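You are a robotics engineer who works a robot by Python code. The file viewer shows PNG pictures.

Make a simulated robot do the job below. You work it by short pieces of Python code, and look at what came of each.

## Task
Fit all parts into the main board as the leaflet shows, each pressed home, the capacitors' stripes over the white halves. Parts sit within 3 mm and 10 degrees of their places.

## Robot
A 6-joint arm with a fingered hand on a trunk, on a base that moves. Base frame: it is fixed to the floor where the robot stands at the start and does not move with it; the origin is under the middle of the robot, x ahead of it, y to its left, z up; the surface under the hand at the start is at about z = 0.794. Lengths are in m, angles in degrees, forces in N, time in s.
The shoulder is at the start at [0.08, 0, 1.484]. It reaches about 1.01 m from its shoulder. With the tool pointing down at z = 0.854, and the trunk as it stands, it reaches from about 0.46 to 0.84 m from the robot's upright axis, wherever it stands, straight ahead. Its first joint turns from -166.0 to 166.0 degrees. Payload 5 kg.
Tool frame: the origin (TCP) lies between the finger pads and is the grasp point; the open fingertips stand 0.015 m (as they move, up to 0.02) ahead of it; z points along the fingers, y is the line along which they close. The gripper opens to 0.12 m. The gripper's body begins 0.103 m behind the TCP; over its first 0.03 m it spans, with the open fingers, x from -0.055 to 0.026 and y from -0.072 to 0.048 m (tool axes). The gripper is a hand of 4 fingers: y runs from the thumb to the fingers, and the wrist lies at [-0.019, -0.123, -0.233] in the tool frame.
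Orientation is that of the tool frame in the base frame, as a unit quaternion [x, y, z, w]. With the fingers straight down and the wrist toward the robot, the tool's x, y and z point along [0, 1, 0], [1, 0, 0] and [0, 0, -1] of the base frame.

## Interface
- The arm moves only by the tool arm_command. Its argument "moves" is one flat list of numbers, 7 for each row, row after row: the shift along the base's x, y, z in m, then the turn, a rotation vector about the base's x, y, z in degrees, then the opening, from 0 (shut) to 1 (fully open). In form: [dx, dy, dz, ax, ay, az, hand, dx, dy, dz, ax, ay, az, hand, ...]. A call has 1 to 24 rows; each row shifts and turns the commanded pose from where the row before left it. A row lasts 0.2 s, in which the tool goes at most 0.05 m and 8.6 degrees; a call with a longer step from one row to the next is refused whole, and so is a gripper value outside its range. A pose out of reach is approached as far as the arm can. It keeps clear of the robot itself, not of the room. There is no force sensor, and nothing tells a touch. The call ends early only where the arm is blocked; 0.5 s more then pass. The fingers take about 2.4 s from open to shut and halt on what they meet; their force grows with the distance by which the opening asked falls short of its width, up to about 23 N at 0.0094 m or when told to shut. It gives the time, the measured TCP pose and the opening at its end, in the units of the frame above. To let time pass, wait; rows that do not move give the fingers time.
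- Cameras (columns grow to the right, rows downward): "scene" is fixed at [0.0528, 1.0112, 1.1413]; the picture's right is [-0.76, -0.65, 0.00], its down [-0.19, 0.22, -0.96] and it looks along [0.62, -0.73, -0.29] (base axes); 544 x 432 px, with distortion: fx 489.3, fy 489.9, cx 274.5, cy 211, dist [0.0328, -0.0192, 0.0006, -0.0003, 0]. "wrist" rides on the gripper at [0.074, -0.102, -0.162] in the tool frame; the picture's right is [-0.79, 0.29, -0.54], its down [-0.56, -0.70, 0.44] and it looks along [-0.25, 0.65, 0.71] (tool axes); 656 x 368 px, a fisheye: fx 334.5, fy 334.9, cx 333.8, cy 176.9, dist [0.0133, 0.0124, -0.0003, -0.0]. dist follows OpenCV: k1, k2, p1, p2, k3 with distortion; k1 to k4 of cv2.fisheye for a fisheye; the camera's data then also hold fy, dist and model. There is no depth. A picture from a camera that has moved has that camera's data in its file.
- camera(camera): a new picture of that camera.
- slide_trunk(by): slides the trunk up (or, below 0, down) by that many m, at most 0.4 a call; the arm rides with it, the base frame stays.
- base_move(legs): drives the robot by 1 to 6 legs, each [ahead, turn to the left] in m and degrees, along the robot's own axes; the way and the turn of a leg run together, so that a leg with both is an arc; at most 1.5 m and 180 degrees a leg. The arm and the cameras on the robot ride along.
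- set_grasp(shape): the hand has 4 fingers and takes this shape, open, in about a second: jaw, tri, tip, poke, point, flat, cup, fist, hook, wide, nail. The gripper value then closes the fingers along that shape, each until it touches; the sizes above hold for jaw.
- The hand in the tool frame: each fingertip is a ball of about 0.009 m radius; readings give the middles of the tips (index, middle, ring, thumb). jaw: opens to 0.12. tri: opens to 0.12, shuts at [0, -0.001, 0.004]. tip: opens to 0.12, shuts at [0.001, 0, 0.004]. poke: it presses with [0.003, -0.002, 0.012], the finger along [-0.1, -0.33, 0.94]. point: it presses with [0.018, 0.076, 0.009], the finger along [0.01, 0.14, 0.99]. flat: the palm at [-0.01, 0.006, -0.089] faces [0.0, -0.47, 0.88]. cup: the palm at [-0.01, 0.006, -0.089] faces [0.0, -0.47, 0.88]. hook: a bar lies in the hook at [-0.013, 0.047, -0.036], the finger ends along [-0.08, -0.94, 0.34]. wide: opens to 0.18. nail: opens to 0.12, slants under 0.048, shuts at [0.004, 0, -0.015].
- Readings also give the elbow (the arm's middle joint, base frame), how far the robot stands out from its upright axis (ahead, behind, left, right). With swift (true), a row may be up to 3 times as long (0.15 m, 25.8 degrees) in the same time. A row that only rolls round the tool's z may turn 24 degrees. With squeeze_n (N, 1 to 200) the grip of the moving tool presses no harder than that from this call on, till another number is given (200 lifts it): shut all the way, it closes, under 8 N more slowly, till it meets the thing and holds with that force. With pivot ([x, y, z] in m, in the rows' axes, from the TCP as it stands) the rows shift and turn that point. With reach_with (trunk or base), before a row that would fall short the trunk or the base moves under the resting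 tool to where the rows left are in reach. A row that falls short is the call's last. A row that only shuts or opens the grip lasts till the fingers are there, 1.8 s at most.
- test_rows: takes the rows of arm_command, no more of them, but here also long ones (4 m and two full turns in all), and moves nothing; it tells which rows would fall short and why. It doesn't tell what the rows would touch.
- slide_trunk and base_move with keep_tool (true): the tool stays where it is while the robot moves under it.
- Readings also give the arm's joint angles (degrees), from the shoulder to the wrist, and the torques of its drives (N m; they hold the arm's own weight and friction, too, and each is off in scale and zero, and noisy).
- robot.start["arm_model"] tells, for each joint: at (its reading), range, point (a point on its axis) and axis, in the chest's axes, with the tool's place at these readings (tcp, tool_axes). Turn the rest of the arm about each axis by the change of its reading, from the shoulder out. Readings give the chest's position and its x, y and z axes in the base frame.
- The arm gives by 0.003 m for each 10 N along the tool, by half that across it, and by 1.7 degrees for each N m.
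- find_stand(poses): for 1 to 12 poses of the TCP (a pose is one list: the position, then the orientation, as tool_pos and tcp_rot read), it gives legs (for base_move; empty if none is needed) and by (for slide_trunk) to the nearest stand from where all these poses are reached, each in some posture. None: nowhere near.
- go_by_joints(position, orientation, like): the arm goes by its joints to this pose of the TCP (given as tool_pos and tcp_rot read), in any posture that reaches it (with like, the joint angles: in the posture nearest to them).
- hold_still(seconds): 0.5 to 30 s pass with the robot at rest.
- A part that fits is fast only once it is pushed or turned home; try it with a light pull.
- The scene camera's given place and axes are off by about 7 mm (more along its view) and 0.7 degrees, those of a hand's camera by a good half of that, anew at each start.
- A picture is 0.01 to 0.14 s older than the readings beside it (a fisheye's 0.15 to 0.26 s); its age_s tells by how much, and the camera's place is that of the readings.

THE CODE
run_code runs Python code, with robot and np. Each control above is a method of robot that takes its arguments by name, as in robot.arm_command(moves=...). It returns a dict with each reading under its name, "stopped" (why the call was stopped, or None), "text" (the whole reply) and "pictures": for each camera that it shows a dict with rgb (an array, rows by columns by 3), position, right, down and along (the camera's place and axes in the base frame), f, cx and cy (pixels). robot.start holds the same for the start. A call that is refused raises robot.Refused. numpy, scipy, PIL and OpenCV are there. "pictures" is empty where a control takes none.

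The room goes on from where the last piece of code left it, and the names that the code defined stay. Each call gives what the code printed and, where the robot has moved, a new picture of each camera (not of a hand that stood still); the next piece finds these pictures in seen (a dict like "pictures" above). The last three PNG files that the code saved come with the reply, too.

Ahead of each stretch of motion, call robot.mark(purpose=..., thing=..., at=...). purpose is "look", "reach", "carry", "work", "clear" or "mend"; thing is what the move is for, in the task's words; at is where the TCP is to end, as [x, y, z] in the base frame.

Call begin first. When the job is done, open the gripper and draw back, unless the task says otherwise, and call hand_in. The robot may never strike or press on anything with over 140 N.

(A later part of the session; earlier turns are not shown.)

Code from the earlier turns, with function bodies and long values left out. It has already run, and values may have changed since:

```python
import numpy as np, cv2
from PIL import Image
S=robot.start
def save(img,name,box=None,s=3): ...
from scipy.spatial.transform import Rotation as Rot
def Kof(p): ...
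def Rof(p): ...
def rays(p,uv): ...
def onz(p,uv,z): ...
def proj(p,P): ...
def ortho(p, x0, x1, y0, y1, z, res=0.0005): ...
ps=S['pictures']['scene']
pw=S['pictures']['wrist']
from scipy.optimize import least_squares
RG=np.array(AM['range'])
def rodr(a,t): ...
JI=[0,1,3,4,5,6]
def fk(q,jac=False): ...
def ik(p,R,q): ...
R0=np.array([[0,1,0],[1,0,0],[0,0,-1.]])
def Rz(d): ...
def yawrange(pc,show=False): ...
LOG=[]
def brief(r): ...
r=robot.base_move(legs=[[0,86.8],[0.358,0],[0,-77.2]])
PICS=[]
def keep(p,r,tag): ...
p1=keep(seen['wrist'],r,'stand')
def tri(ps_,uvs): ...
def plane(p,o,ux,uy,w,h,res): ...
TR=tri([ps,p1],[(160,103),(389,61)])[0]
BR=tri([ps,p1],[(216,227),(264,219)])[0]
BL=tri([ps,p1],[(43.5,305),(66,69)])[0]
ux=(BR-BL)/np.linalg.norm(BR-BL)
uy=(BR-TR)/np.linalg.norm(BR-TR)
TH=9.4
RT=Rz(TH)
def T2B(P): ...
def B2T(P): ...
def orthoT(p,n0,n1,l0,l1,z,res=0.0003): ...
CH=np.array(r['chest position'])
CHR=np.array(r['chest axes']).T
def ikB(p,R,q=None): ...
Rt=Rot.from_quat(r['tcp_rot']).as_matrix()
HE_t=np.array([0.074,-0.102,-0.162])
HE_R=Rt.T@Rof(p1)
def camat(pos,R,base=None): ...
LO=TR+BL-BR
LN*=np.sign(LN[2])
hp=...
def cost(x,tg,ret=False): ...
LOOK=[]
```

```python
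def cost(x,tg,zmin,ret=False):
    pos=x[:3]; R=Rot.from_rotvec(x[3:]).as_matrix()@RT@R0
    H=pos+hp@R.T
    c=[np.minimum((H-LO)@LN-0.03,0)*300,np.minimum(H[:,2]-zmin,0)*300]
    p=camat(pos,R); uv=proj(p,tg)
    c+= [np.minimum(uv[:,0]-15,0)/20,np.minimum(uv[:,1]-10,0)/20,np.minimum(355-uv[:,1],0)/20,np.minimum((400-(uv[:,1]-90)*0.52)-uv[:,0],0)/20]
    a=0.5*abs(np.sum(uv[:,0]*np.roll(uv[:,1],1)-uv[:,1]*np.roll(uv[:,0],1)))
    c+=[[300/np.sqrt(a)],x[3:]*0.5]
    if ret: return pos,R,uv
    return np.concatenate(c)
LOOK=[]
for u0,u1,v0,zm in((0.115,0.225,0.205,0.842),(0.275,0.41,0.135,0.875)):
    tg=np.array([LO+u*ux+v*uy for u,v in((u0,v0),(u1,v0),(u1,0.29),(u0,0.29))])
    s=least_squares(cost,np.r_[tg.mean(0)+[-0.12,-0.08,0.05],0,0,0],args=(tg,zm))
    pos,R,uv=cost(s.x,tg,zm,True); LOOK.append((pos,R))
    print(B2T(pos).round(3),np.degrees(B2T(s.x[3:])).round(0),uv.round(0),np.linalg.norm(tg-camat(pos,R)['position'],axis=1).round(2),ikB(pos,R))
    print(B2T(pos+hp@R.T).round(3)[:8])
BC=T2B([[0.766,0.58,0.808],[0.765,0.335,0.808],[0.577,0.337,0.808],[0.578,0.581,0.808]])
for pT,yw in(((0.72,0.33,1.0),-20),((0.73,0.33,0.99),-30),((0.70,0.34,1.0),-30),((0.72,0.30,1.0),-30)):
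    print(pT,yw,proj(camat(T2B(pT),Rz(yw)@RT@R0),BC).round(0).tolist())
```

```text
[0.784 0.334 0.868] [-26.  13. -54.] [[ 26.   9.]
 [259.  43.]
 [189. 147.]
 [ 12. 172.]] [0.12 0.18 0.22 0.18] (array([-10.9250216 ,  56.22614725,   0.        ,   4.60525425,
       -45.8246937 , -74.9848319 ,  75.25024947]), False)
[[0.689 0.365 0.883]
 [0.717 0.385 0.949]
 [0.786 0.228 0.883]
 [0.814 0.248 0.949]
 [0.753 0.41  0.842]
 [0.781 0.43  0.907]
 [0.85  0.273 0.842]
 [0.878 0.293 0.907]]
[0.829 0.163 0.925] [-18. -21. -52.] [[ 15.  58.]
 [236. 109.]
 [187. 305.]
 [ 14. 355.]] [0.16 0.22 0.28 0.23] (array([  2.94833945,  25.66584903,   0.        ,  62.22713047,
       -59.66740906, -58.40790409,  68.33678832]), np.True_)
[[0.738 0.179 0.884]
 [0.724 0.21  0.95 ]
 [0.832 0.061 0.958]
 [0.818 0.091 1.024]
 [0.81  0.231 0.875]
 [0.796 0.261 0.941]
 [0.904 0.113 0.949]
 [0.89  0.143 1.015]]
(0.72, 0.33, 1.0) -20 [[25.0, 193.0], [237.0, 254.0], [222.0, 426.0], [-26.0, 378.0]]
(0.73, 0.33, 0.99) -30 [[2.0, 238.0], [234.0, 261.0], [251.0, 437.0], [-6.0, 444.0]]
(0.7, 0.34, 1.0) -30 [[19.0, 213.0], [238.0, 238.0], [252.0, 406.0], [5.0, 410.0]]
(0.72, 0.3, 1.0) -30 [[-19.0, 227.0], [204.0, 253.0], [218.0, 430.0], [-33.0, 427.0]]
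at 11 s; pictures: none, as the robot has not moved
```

```python
from scipy.spatial.transform import Slerp
def RV(v): return Rot.from_rotvec(np.radians(T2B(v))).as_matrix()@RT@R0
def RY(y): return Rz(y)@RT@R0
CMD={'p':np.array(r['tool_pos']),'R':Rot.from_quat(r['tcp_rot']).as_matrix(),'g':1.0}
CMD['R']=Rz(10.4)@R0
def plan(wps,v=0.04,w=7.5,start=None,ease=True):
    """wps: list of (posT, R, grip); corners are rounded; returns rows"""
    st=CMD if start is None else start
    P=[st['p']]+[T2B(a[0]) for a in wps]; Rs=[st['R']]+[a[1] for a in wps]; G=[st['g']]+[a[2] for a in wps]
    rows=[]
    for i in range(len(wps)):
        vv=wps[i][3] if len(wps[i])>3 else v
        d=P[i+1]-P[i]; rv=np.degrees(Rot.from_matrix(Rs[i+1]@Rs[i].T).as_rotvec())
        n=max(1,int(np.ceil(max(np.linalg.norm(d)/vv,np.linalg.norm(rv)/w)-1e-6)))
        for k in range(n):
            rows.append(list(d/n)+list(rv/n)+[float(G[i]+(G[i+1]-G[i])*(k+1)/n)])
    return rows,{'p':P[-1],'R':Rs[-1],'g':G[-1]}
def go(wps,v=0.04,w=7.5,quiet=False,**kw):
    global r
    rows,end=plan(wps,v,w)
    for i in range(0,len(rows),24):
        r=robot.arm_command(moves=[float(x) for row in rows[i:i+24] for x in row],**kw)
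        if r['stopped']:
            print('STOPPED',r['stopped'],r['text']); break
    CMD.update(end)
    e=B2T(np.array(r['tool_pos'])-CMD['p']); er=np.degrees(B2T(Rot.from_matrix(Rot.from_quat(r['tcp_rot']).as_matrix()@CMD['R'].T).as_rotvec()))
    LOG.append((r['time_s'],CMD['p'].copy(),CMD['R'].copy(),CMD['g'],{k:v for k,v in r.items() if k not in('pictures','text')}))
    if not quiet: print('t %.1f'%r['time_s'],'T',B2T(r['tool_pos']).round(4),'err mm',(e*1000).round(1),'deg',er.round(2),'w',r['width'],'tau',r['joint torques'])
    return r
def test(wps,v=0.04,w=7.5):
    rows,end=plan(wps,10,1000); print(robot.test_rows(moves=[float(x) for row in rows for x in row])['text'])
def snap(tag,cam='wrist'):
    rr=robot.camera(camera=cam); p=rr['pictures'][cam]
    return keep(p,rr if 'tool_pos' in rr else r,tag) if cam=='wrist' else p
MID=((0.665,0.365,1.0),RY(-12),1.0)
L1=((0.795,0.335,0.885),RV((-20,-3,-50)),1.0)
L2=((0.825,0.165,0.925),RV((-18,-20,-52)),1.0)
print(proj(camat(T2B(MID[0]),MID[1]),BC).round(0).tolist())
for L,(u0,u1) in((L1,(0.115,0.225)),(L2,(0.28,0.38))):
    tg=np.array([LO+u*ux+v*uy for u,v in((u0,.205),(u1,.205),(u1,0.29),(u0,0.29))]); c=camat(T2B(L[0]),L[1])
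    H=T2B(L[0])+hp@L[1].T
    print(proj(c,tg).round(0).tolist(),np.linalg.norm(tg-c['position'],axis=1).round(2),((H-LO)@LN).min(),H[:,2].min(),ikB(T2B(L[0]),L[1]))
test([MID,L1,L2])
```

```text
[[94.0, 141.0], [279.0, 224.0], [245.0, 379.0], [14.0, 296.0]]
[[38.0, 69.0], [224.0, 96.0], [180.0, 200.0], [25.0, 216.0]] [0.16 0.21 0.25 0.21] 0.028224248038102577 0.848823822815353 (array([-12.42377716,  32.81184268,   0.        ,  51.06400929,
       -50.54286268, -78.03931236,  66.75138193]), np.True_)
[[10.0, 209.0], [173.0, 202.0], [155.0, 306.0], [22.0, 342.0]] [0.18 0.22 0.26 0.23] 0.031770543539232546 0.875256741180077 (array([  2.82275494,  25.65928262,   0.        ,  62.79293188,
       -58.52410345, -59.62867492,  66.63428083]), np.True_)
every row is in reach
fingertips at the last pose, as now bent (base frame): [[0.84, 0.262, 0.95], [0.826, 0.245, 0.952], [0.809, 0.232, 0.959], [0.742, 0.34, 0.895]]
at 11 s; pictures: scene, wrist
```

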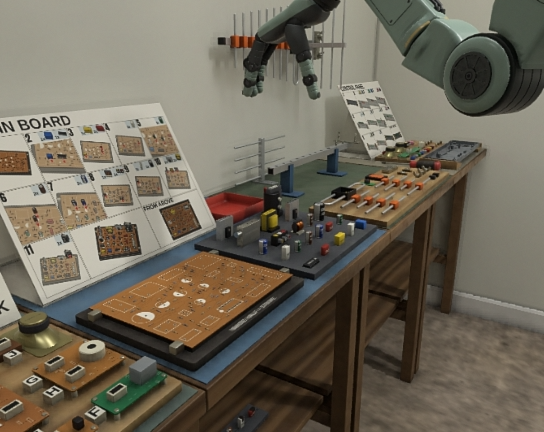

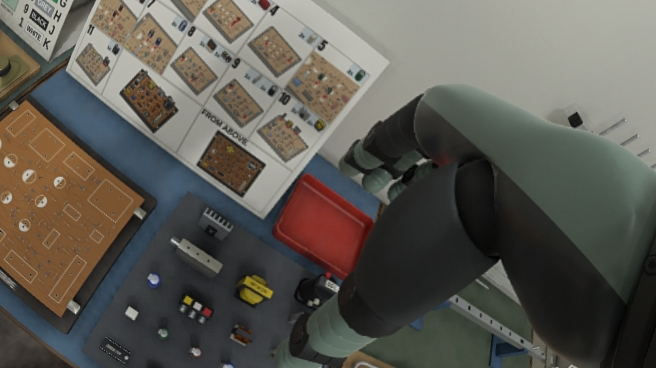

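```python
robot.mark(purpose='look',thing='leaflet and main board',at=[float(x) for x in T2B(L1[0])])
r=robot.set_grasp(shape='tip'); print(r['text'])
go([MID]); pm=snap('mid')
go([L1]); pl1=snap('L1')
print(r['text'])
Image.fromarray(orthoT(pm,0.55,0.79,0.31,0.61,0.808,0.0002)).save('a.png')
Image.fromarray(plane(pl1,LO+0.0*ux+0.10*uy,ux,uy,0.30,0.2,0.0002)).save('b.png')
save(pm['rgb'],'c.png',None,2)
```

```text
time_s: 11.7
tool_pos: [0.6622, 0.2932, 1.0826]
tcp_rot: [0.64, 0.769, 0.0, 0.0]
width: 0.1162
shape: tip
fingertips: [[0.0007, 0.0622, 0.0051], [-0.0108, -0.0035, -0.0544], [-0.0337, -0.0096, -0.0603], [0.0001, -0.0698, 0.0021]]
joint angles: [25.7, 21.9, 0.0, 109.3, 15.2, -96.7, -19.2]
joint torques: [1.27, 18.54, -2.41, 10.71, 0.79, 1.44, 0.15]
elbow: [0.2733, 0.3278, 1.1217]
trunk travel left (down, up): [-0.763, 0.077]
robot x, y, heading: [0.0158, 0.3627, 10.3]
stands out: [0.701, 0.296, 0.338, 0.338]
chest position: [0.0142, 0.3587, 1.4829]
chest axes: [[0.9834, 0.1814, 0.0], [-0.1814, 0.9834, 0.0001], [0.0, -0.0001, 1.0]]
t 13.5 T [0.6659 0.3647 0.9984] err mm [ 0.9 -0.3 -1.6] deg [-0.09 -0.06  0.01] w 0.1162 tau [1.46, 13.51, -2.96, 11.84, 0.11, 1.45, 0.13]
t 15.5 T [0.7951 0.3373 0.8846] err mm [ 0.1  2.3 -0.4] deg [-0.27 -0.15 -0.15] w 0.1162 tau [0.47, 23.37, -3.06, 11.11, -1.34, 0.42, 0.23]
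time_s: 15.5
tool_pos: [0.7293, 0.4626, 0.8846]
tcp_rot: [0.897, 0.406, -0.089, 0.147]
width: 0.1162
shape: tip
fingertips: [[-0.0003, 0.063, 0.0057], [-0.0105, -0.0046, -0.0547], [-0.0325, -0.0088, -0.0644], [0.0001, -0.0698, 0.0021]]
joint angles: [-12.5, 33.4, 0.0, 49.7, -50.8, -77.8, 67.5]
joint torques: [0.47, 23.37, -3.06, 11.11, -1.34, 0.42, 0.23]
elbow: [0.3296, 0.4776, 1.1636]
joints allow a turn about the tool's z of: [20.0, -130.0]
trunk travel left (down, up): [-0.763, 0.077]
robot x, y, heading: [0.0158, 0.3627, 10.3]
stands out: [0.784, 0.296, 0.338, 0.338]
chest position: [0.0134, 0.3595, 1.4833]
chest axes: [[0.9834, 0.1813, 0.0005], [-0.1813, 0.9834, 0.0001], [-0.0005, -0.0002, 1.0]]
at 16 s; pictures: scene, wrist, a.png, b.png, c.png
```

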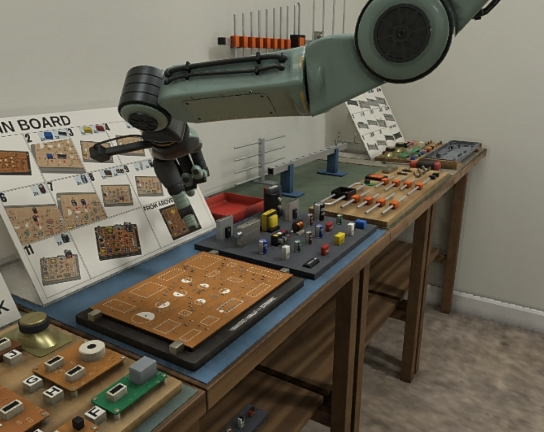

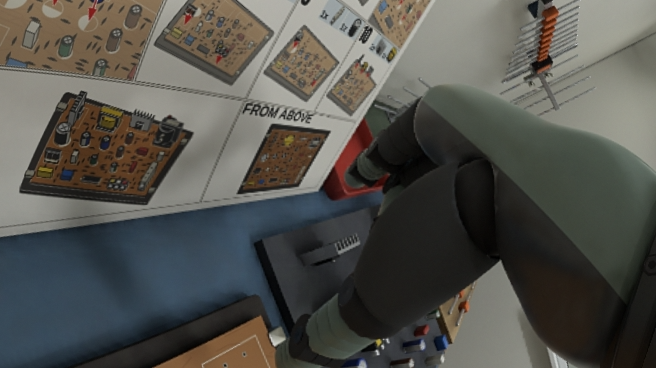

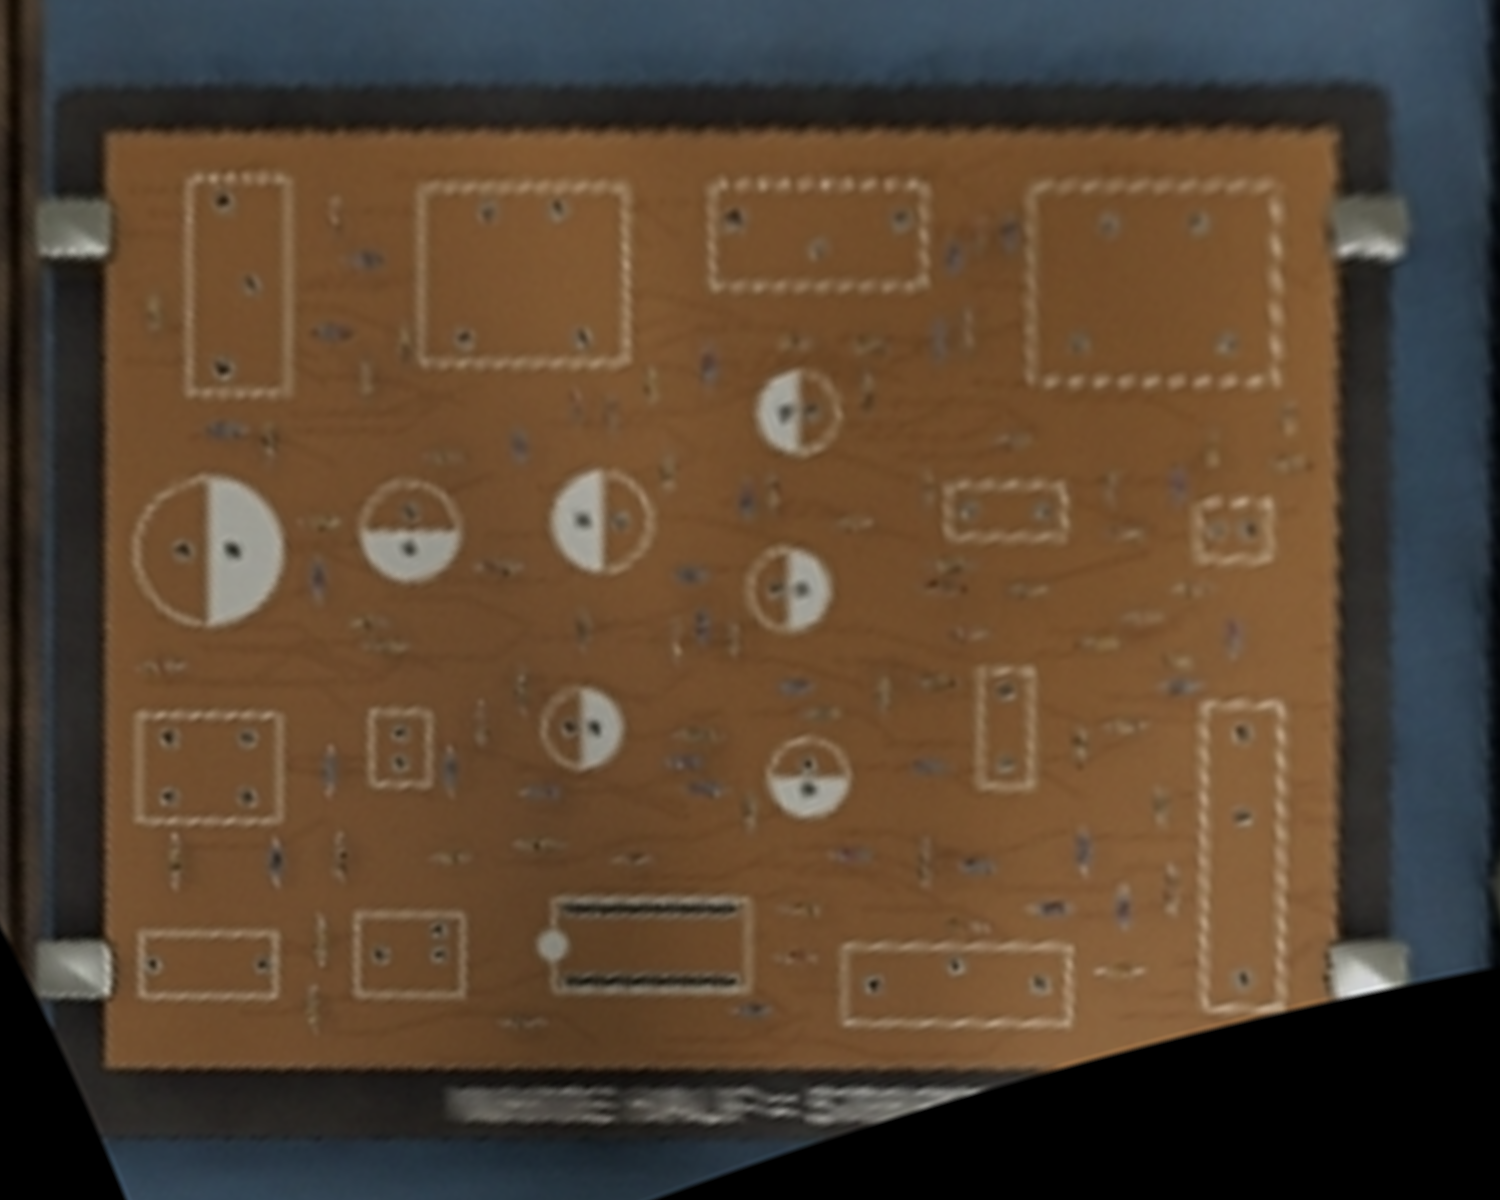

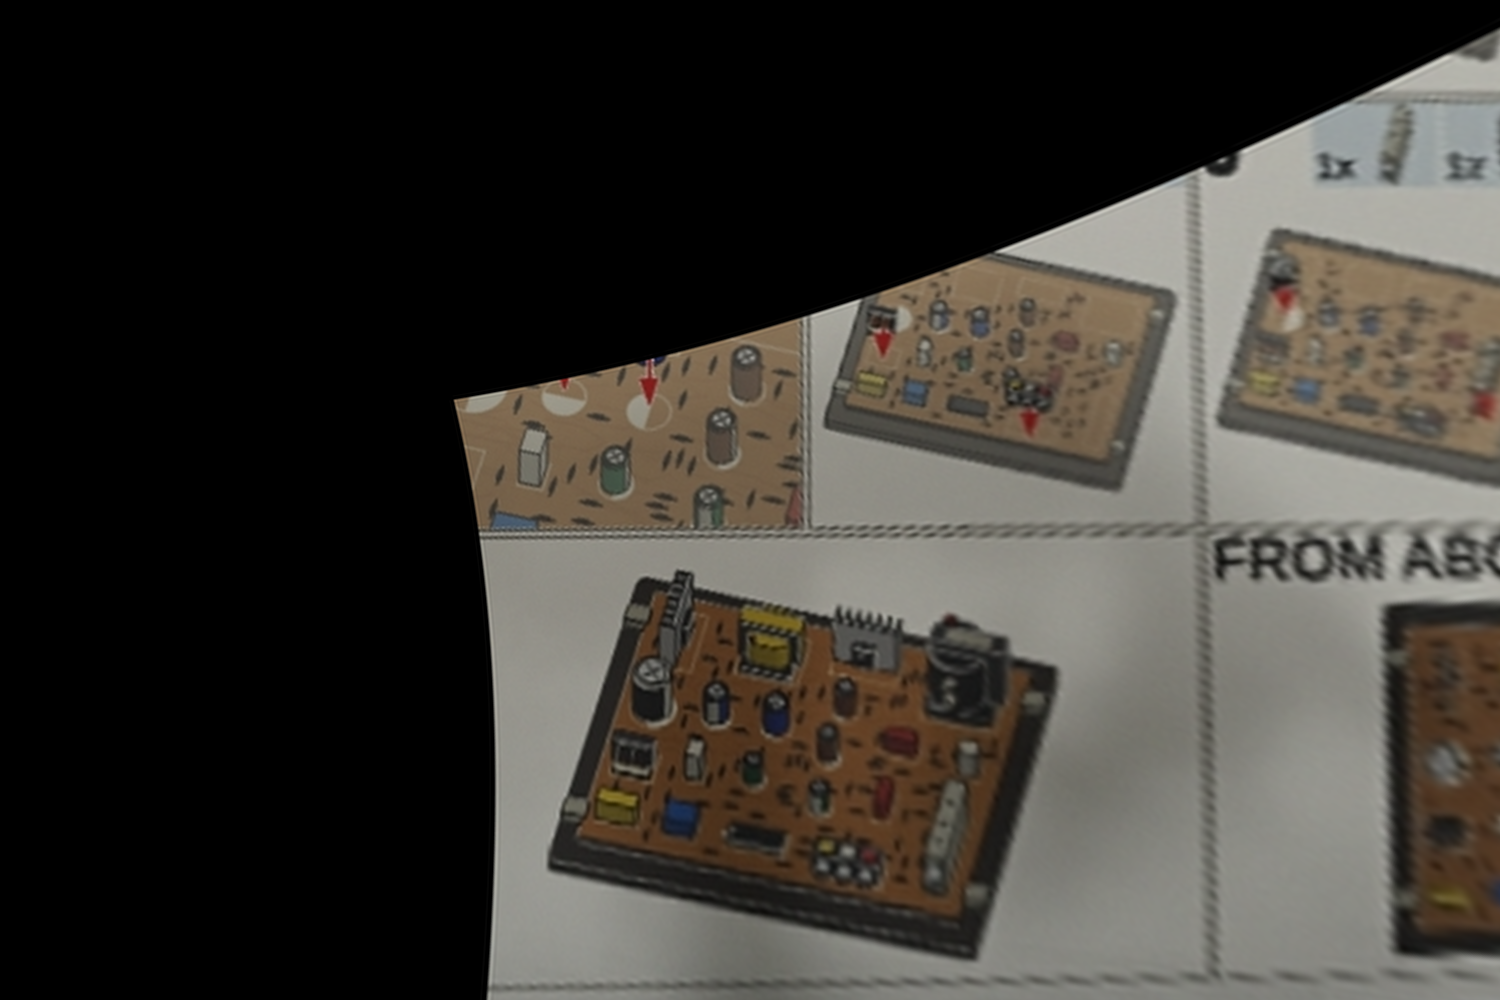

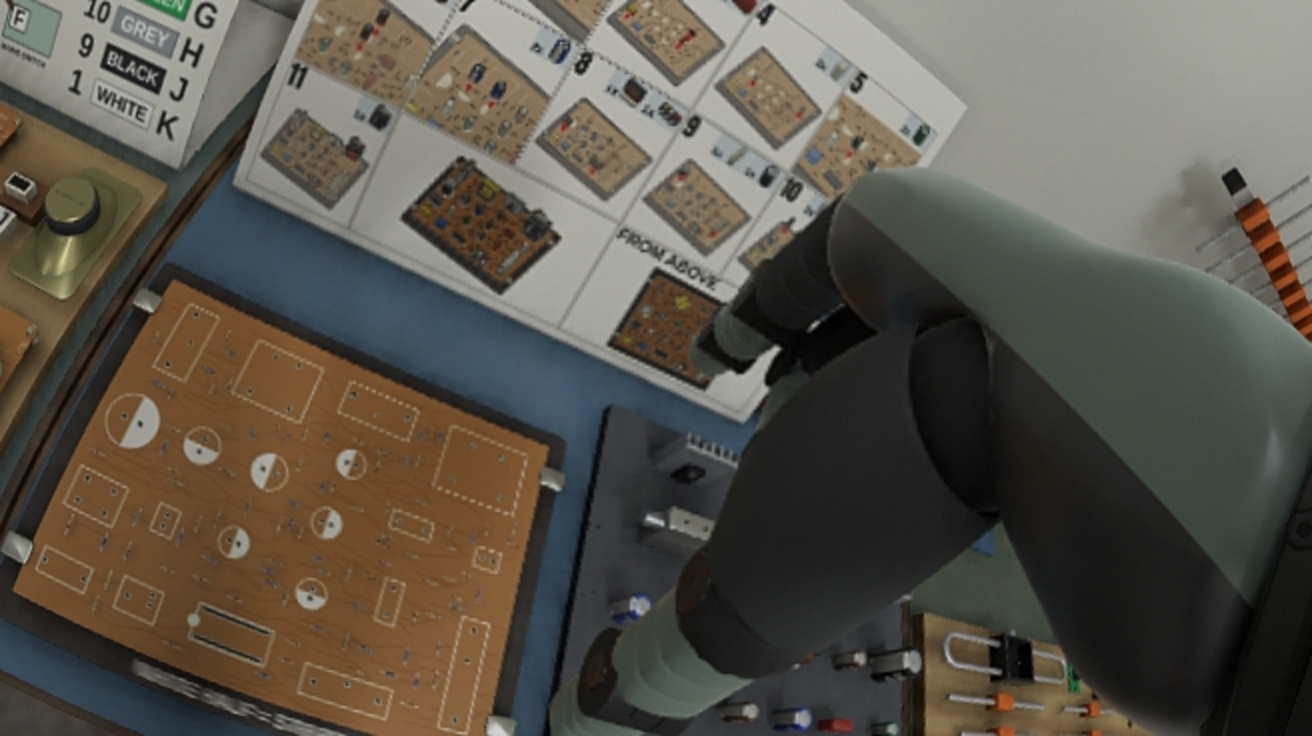

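```python
Image.fromarray(np.clip(plane(pl1,LO+0.105*ux+0.208*uy,ux,uy,0.115,0.088,0.00008)*1.5,0,255).astype(np.uint8)).save('a.png')
Image.fromarray(np.clip(plane(pl1,LO+0.27*ux+0.212*uy,ux,uy,0.105,0.085,0.00008)*1.6,0,255).astype(np.uint8)).save('b.png')
Image.fromarray(np.clip(plane(pl1,LO+0.16*ux+0.115*uy,ux,uy,0.25,0.095,0.00015)*1.4,0,255).astype(np.uint8)).save('c.png')
```

```text
at 16 s; pictures: a.png, b.png, c.png
```

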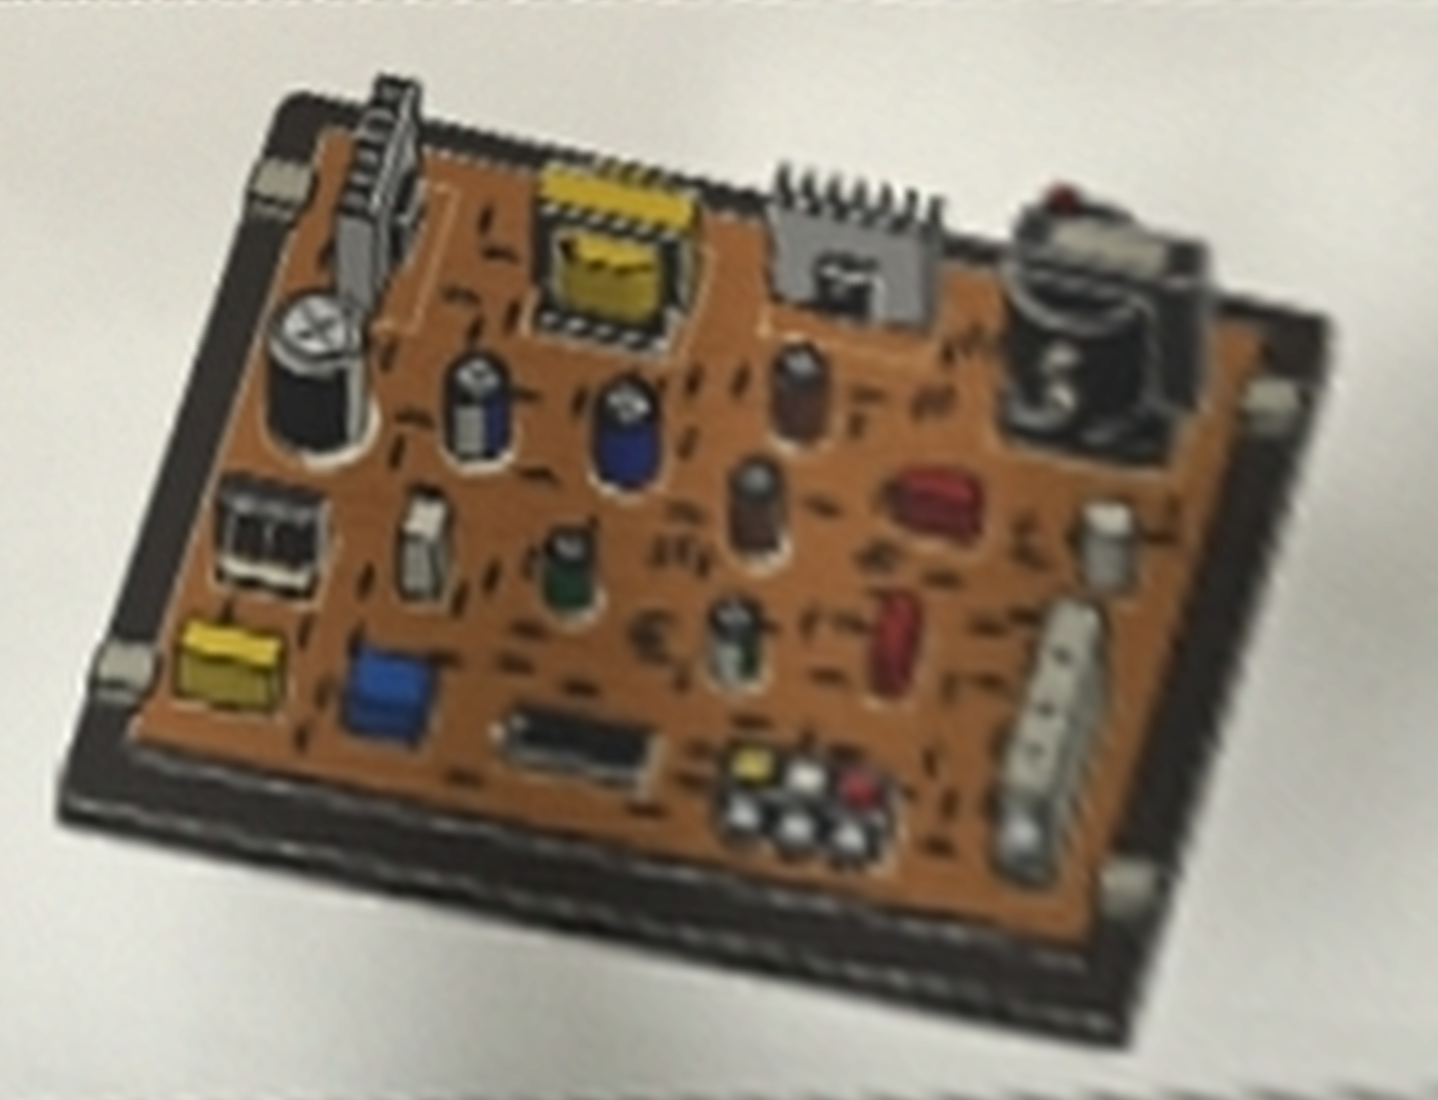

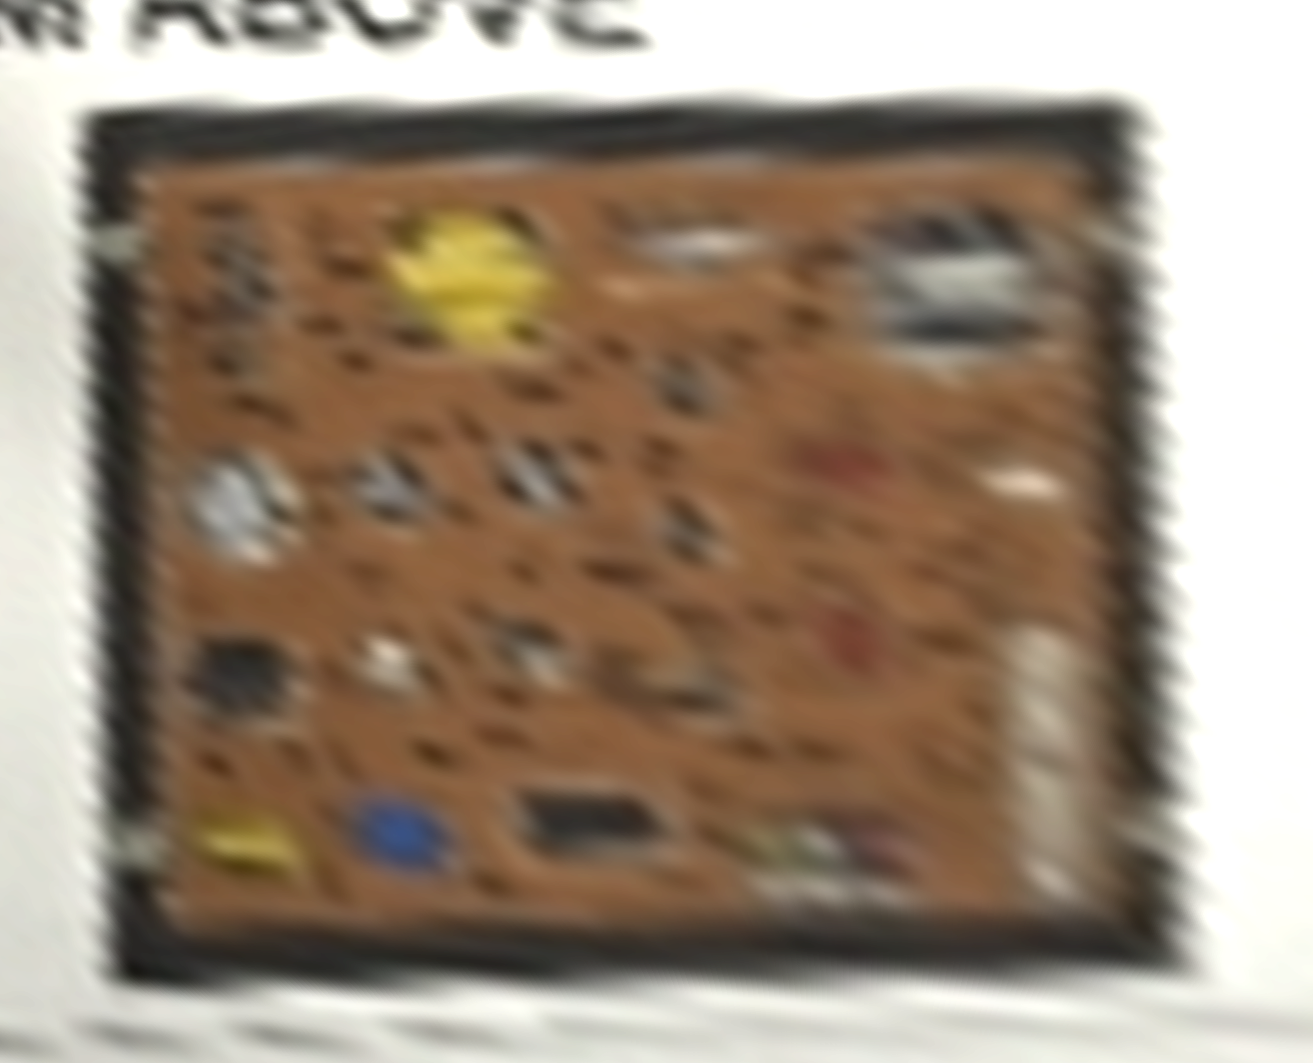

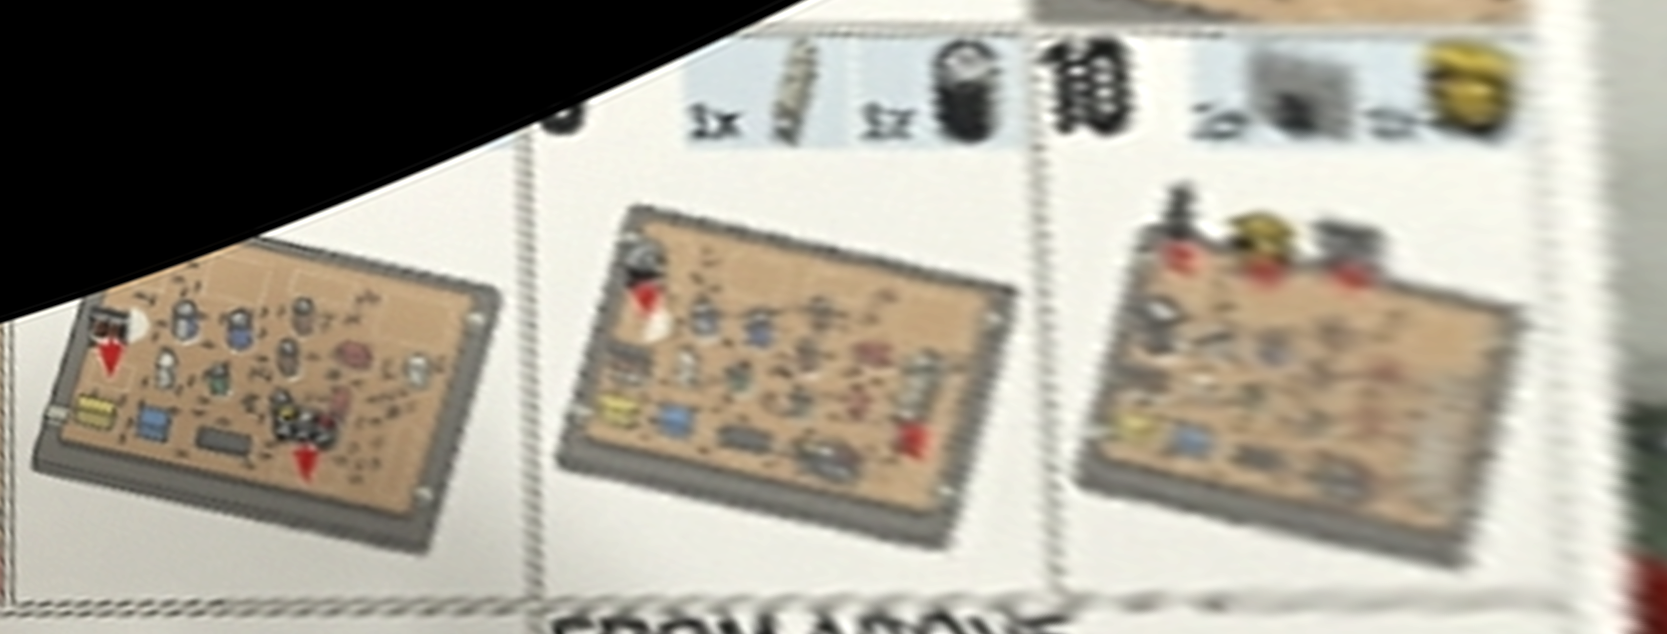

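```python
for p in PICS:
    Rt=Rot.from_quat(p['tcp_rot']).as_matrix()
    print(p['tag'],(Rt.T@(p['position']-p['tool_pos'])*1000).round(1),np.degrees(Rot.from_matrix(HE_R.T@Rt.T@Rof(p)).as_rotvec()).round(2), 'tool from cam',B2T(p['position']-Rof(p)@HE_R.T@HE_t).round(4),B2T(p['tool_pos']).round(4))
# board footprints as read from the ortho picture (px of 0.2 mm; origin n=0.79,l=0.61)
FP=dict(hsL=(240,286),trafo=(524,276),hsR=(819,236),fly=(1154,284),big=(209,551),blueA=(411,531),blueB=(603,522),brownA=(798,412),brownB=(789,590),
 redA=(1006,512),whiteA=(1234,531),choke=(210,767),whiteB=(400,748),greenA=(583,728),greenB=(809,777),redB=(1006,728),tuner=(1243,857),yellow=(209,964),relay=(410,955),ic=(652,945),av=(957,985))
FPT={k:np.array([0.79-v[1]*0.0002,0.61-v[0]*0.0002]) for k,v in FP.items()}
Image.fromarray(orthoT(pm,0.53,0.85,0.0,0.33,0.808,0.0003)).save('a.png')
Image.fromarray(orthoT(ps,0.55,0.79,0.31,0.61,0.808,0.0003)).save('b.png')
save(ps['rgb'],'c.png',(270,195,385,280),12)
```

```text
stand [  74.5 -100.  -161.1] [ 0. -0.  0.] tool from cam [0.7022 0.1789 1.0805] [0.7002 0.1783 1.0814]
mid [  75.  -101.5 -161.3] [-0.02 -0.04 -0.06] tool from cam [0.6665 0.3656 0.9976] [0.6659 0.3647 0.9984]
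L1 [  73.4 -102.  -161.8] [-0.06 -0.23 -0.19] tool from cam [0.7946 0.3372 0.884 ] [0.7951 0.3373 0.8846]
at 16 s; pictures: a.png, b.png, c.png
```

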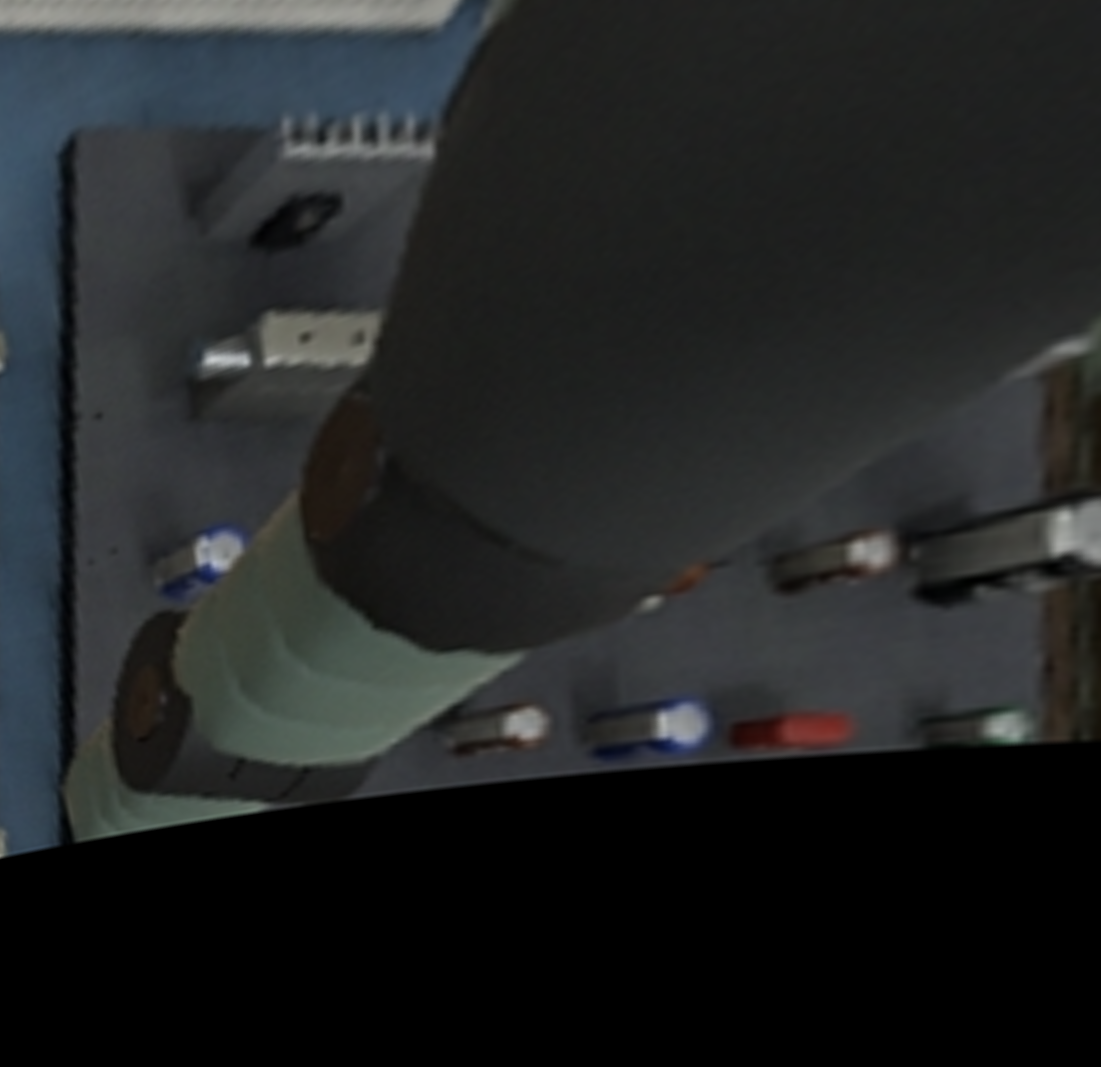

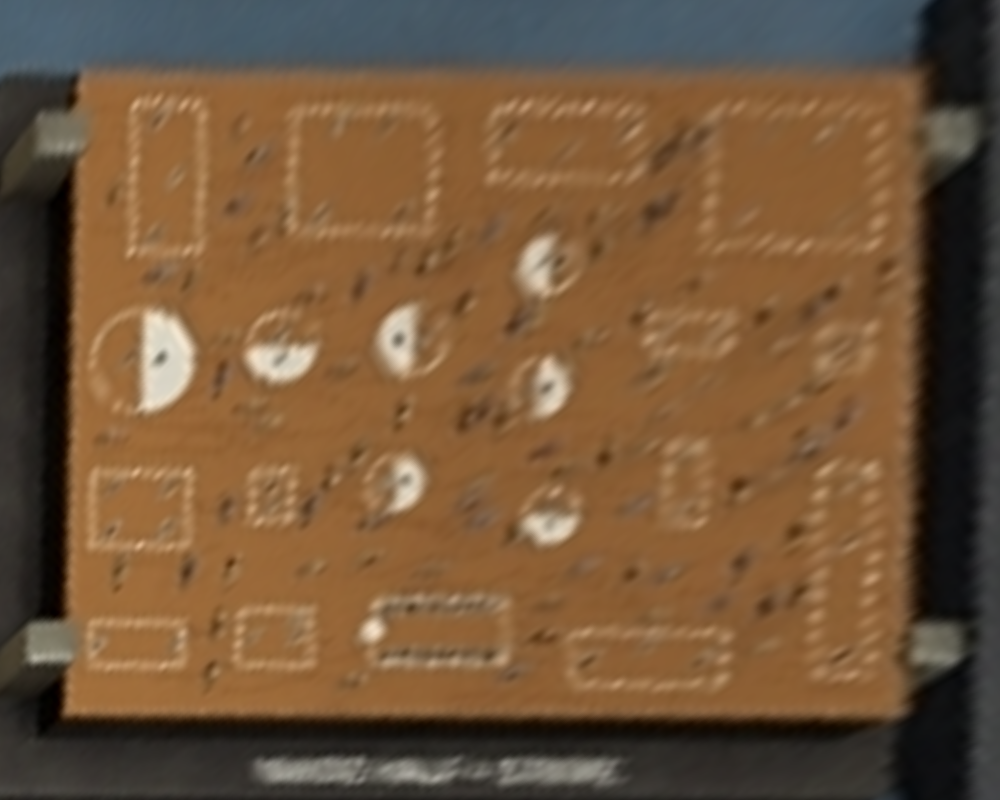

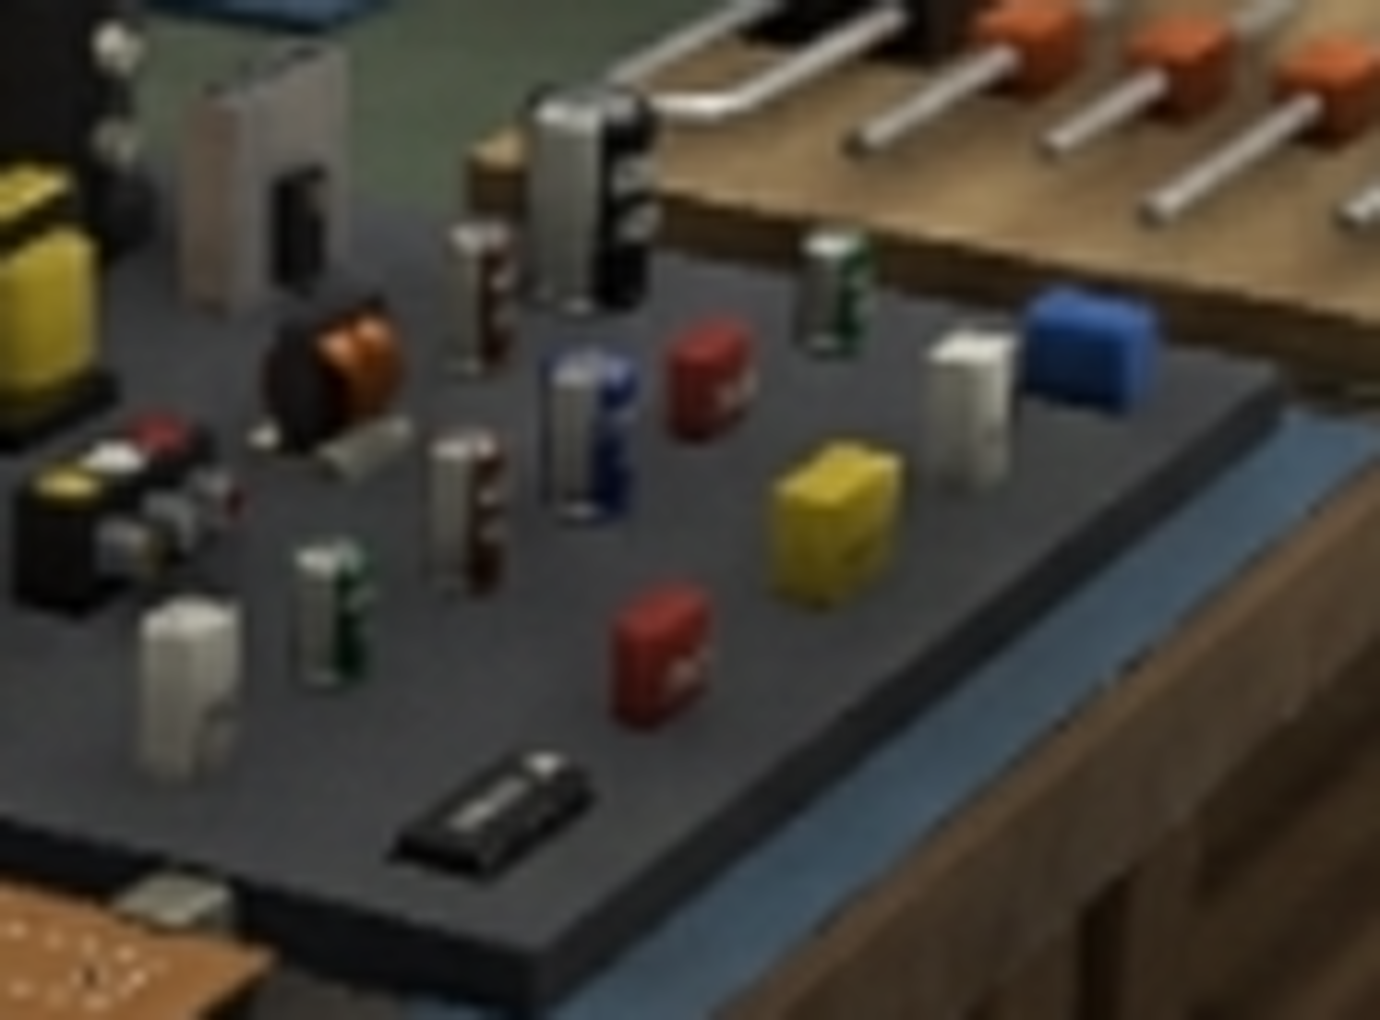

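```python
robot.mark(purpose='reach',thing='blue relay',at=[float(x) for x in T2B((0.585,0.03,0.82))])
go([((0.76,0.27,0.935),RV((-14,-2,-40)),0.9),((0.655,0.02,0.985),RY(-12),0.5)]); pm2=snap('mat')
print(r['text'])
Image.fromarray(orthoT(pm2,0.54,0.84,-0.02,0.31,0.808,0.00022)).save('a.png')
save(pm2['rgb'],'c.png',None,2)
```

```text
t 18.7 T [0.657  0.0203 0.9826] err mm [ 2.   0.3 -2.4] deg [ 0.06 -0.09  0.17] w 0.0603 tau [0.52, 19.39, -2.94, 12.44, 0.72, 1.37, 0.21]
time_s: 18.7
tool_pos: [0.6449, 0.1273, 0.9826]
tcp_rot: [0.722, 0.692, 0.001, 0.0]
width: 0.0603
shape: tip
fingertips: [[-0.0003, 0.0386, 0.006], [-0.0112, -0.0034, -0.0554], [-0.0325, -0.0088, -0.0644], [0.0001, -0.0398, 0.0036]]
joint angles: [42.0, 20.0, 0.0, 93.8, 17.4, -80.8, -26.8]
joint torques: [0.52, 19.39, -2.94, 12.44, 0.72, 1.37, 0.21]
elbow: [0.2403, 0.2827, 1.1176]
joints allow a turn about the tool's z of: [130.0, -100.0]
trunk travel left (down, up): [-0.763, 0.077]
robot x, y, heading: [0.0158, 0.3627, 10.3]
stands out: [0.644, 0.296, 0.338, 0.407]
chest position: [0.0141, 0.3593, 1.4843]
chest axes: [[0.9834, 0.1813, -0.0002], [-0.1813, 0.9834, -0.0002], [0.0001, 0.0003, 1.0]]
at 19 s; pictures: scene, wrist, a.png, c.png
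```

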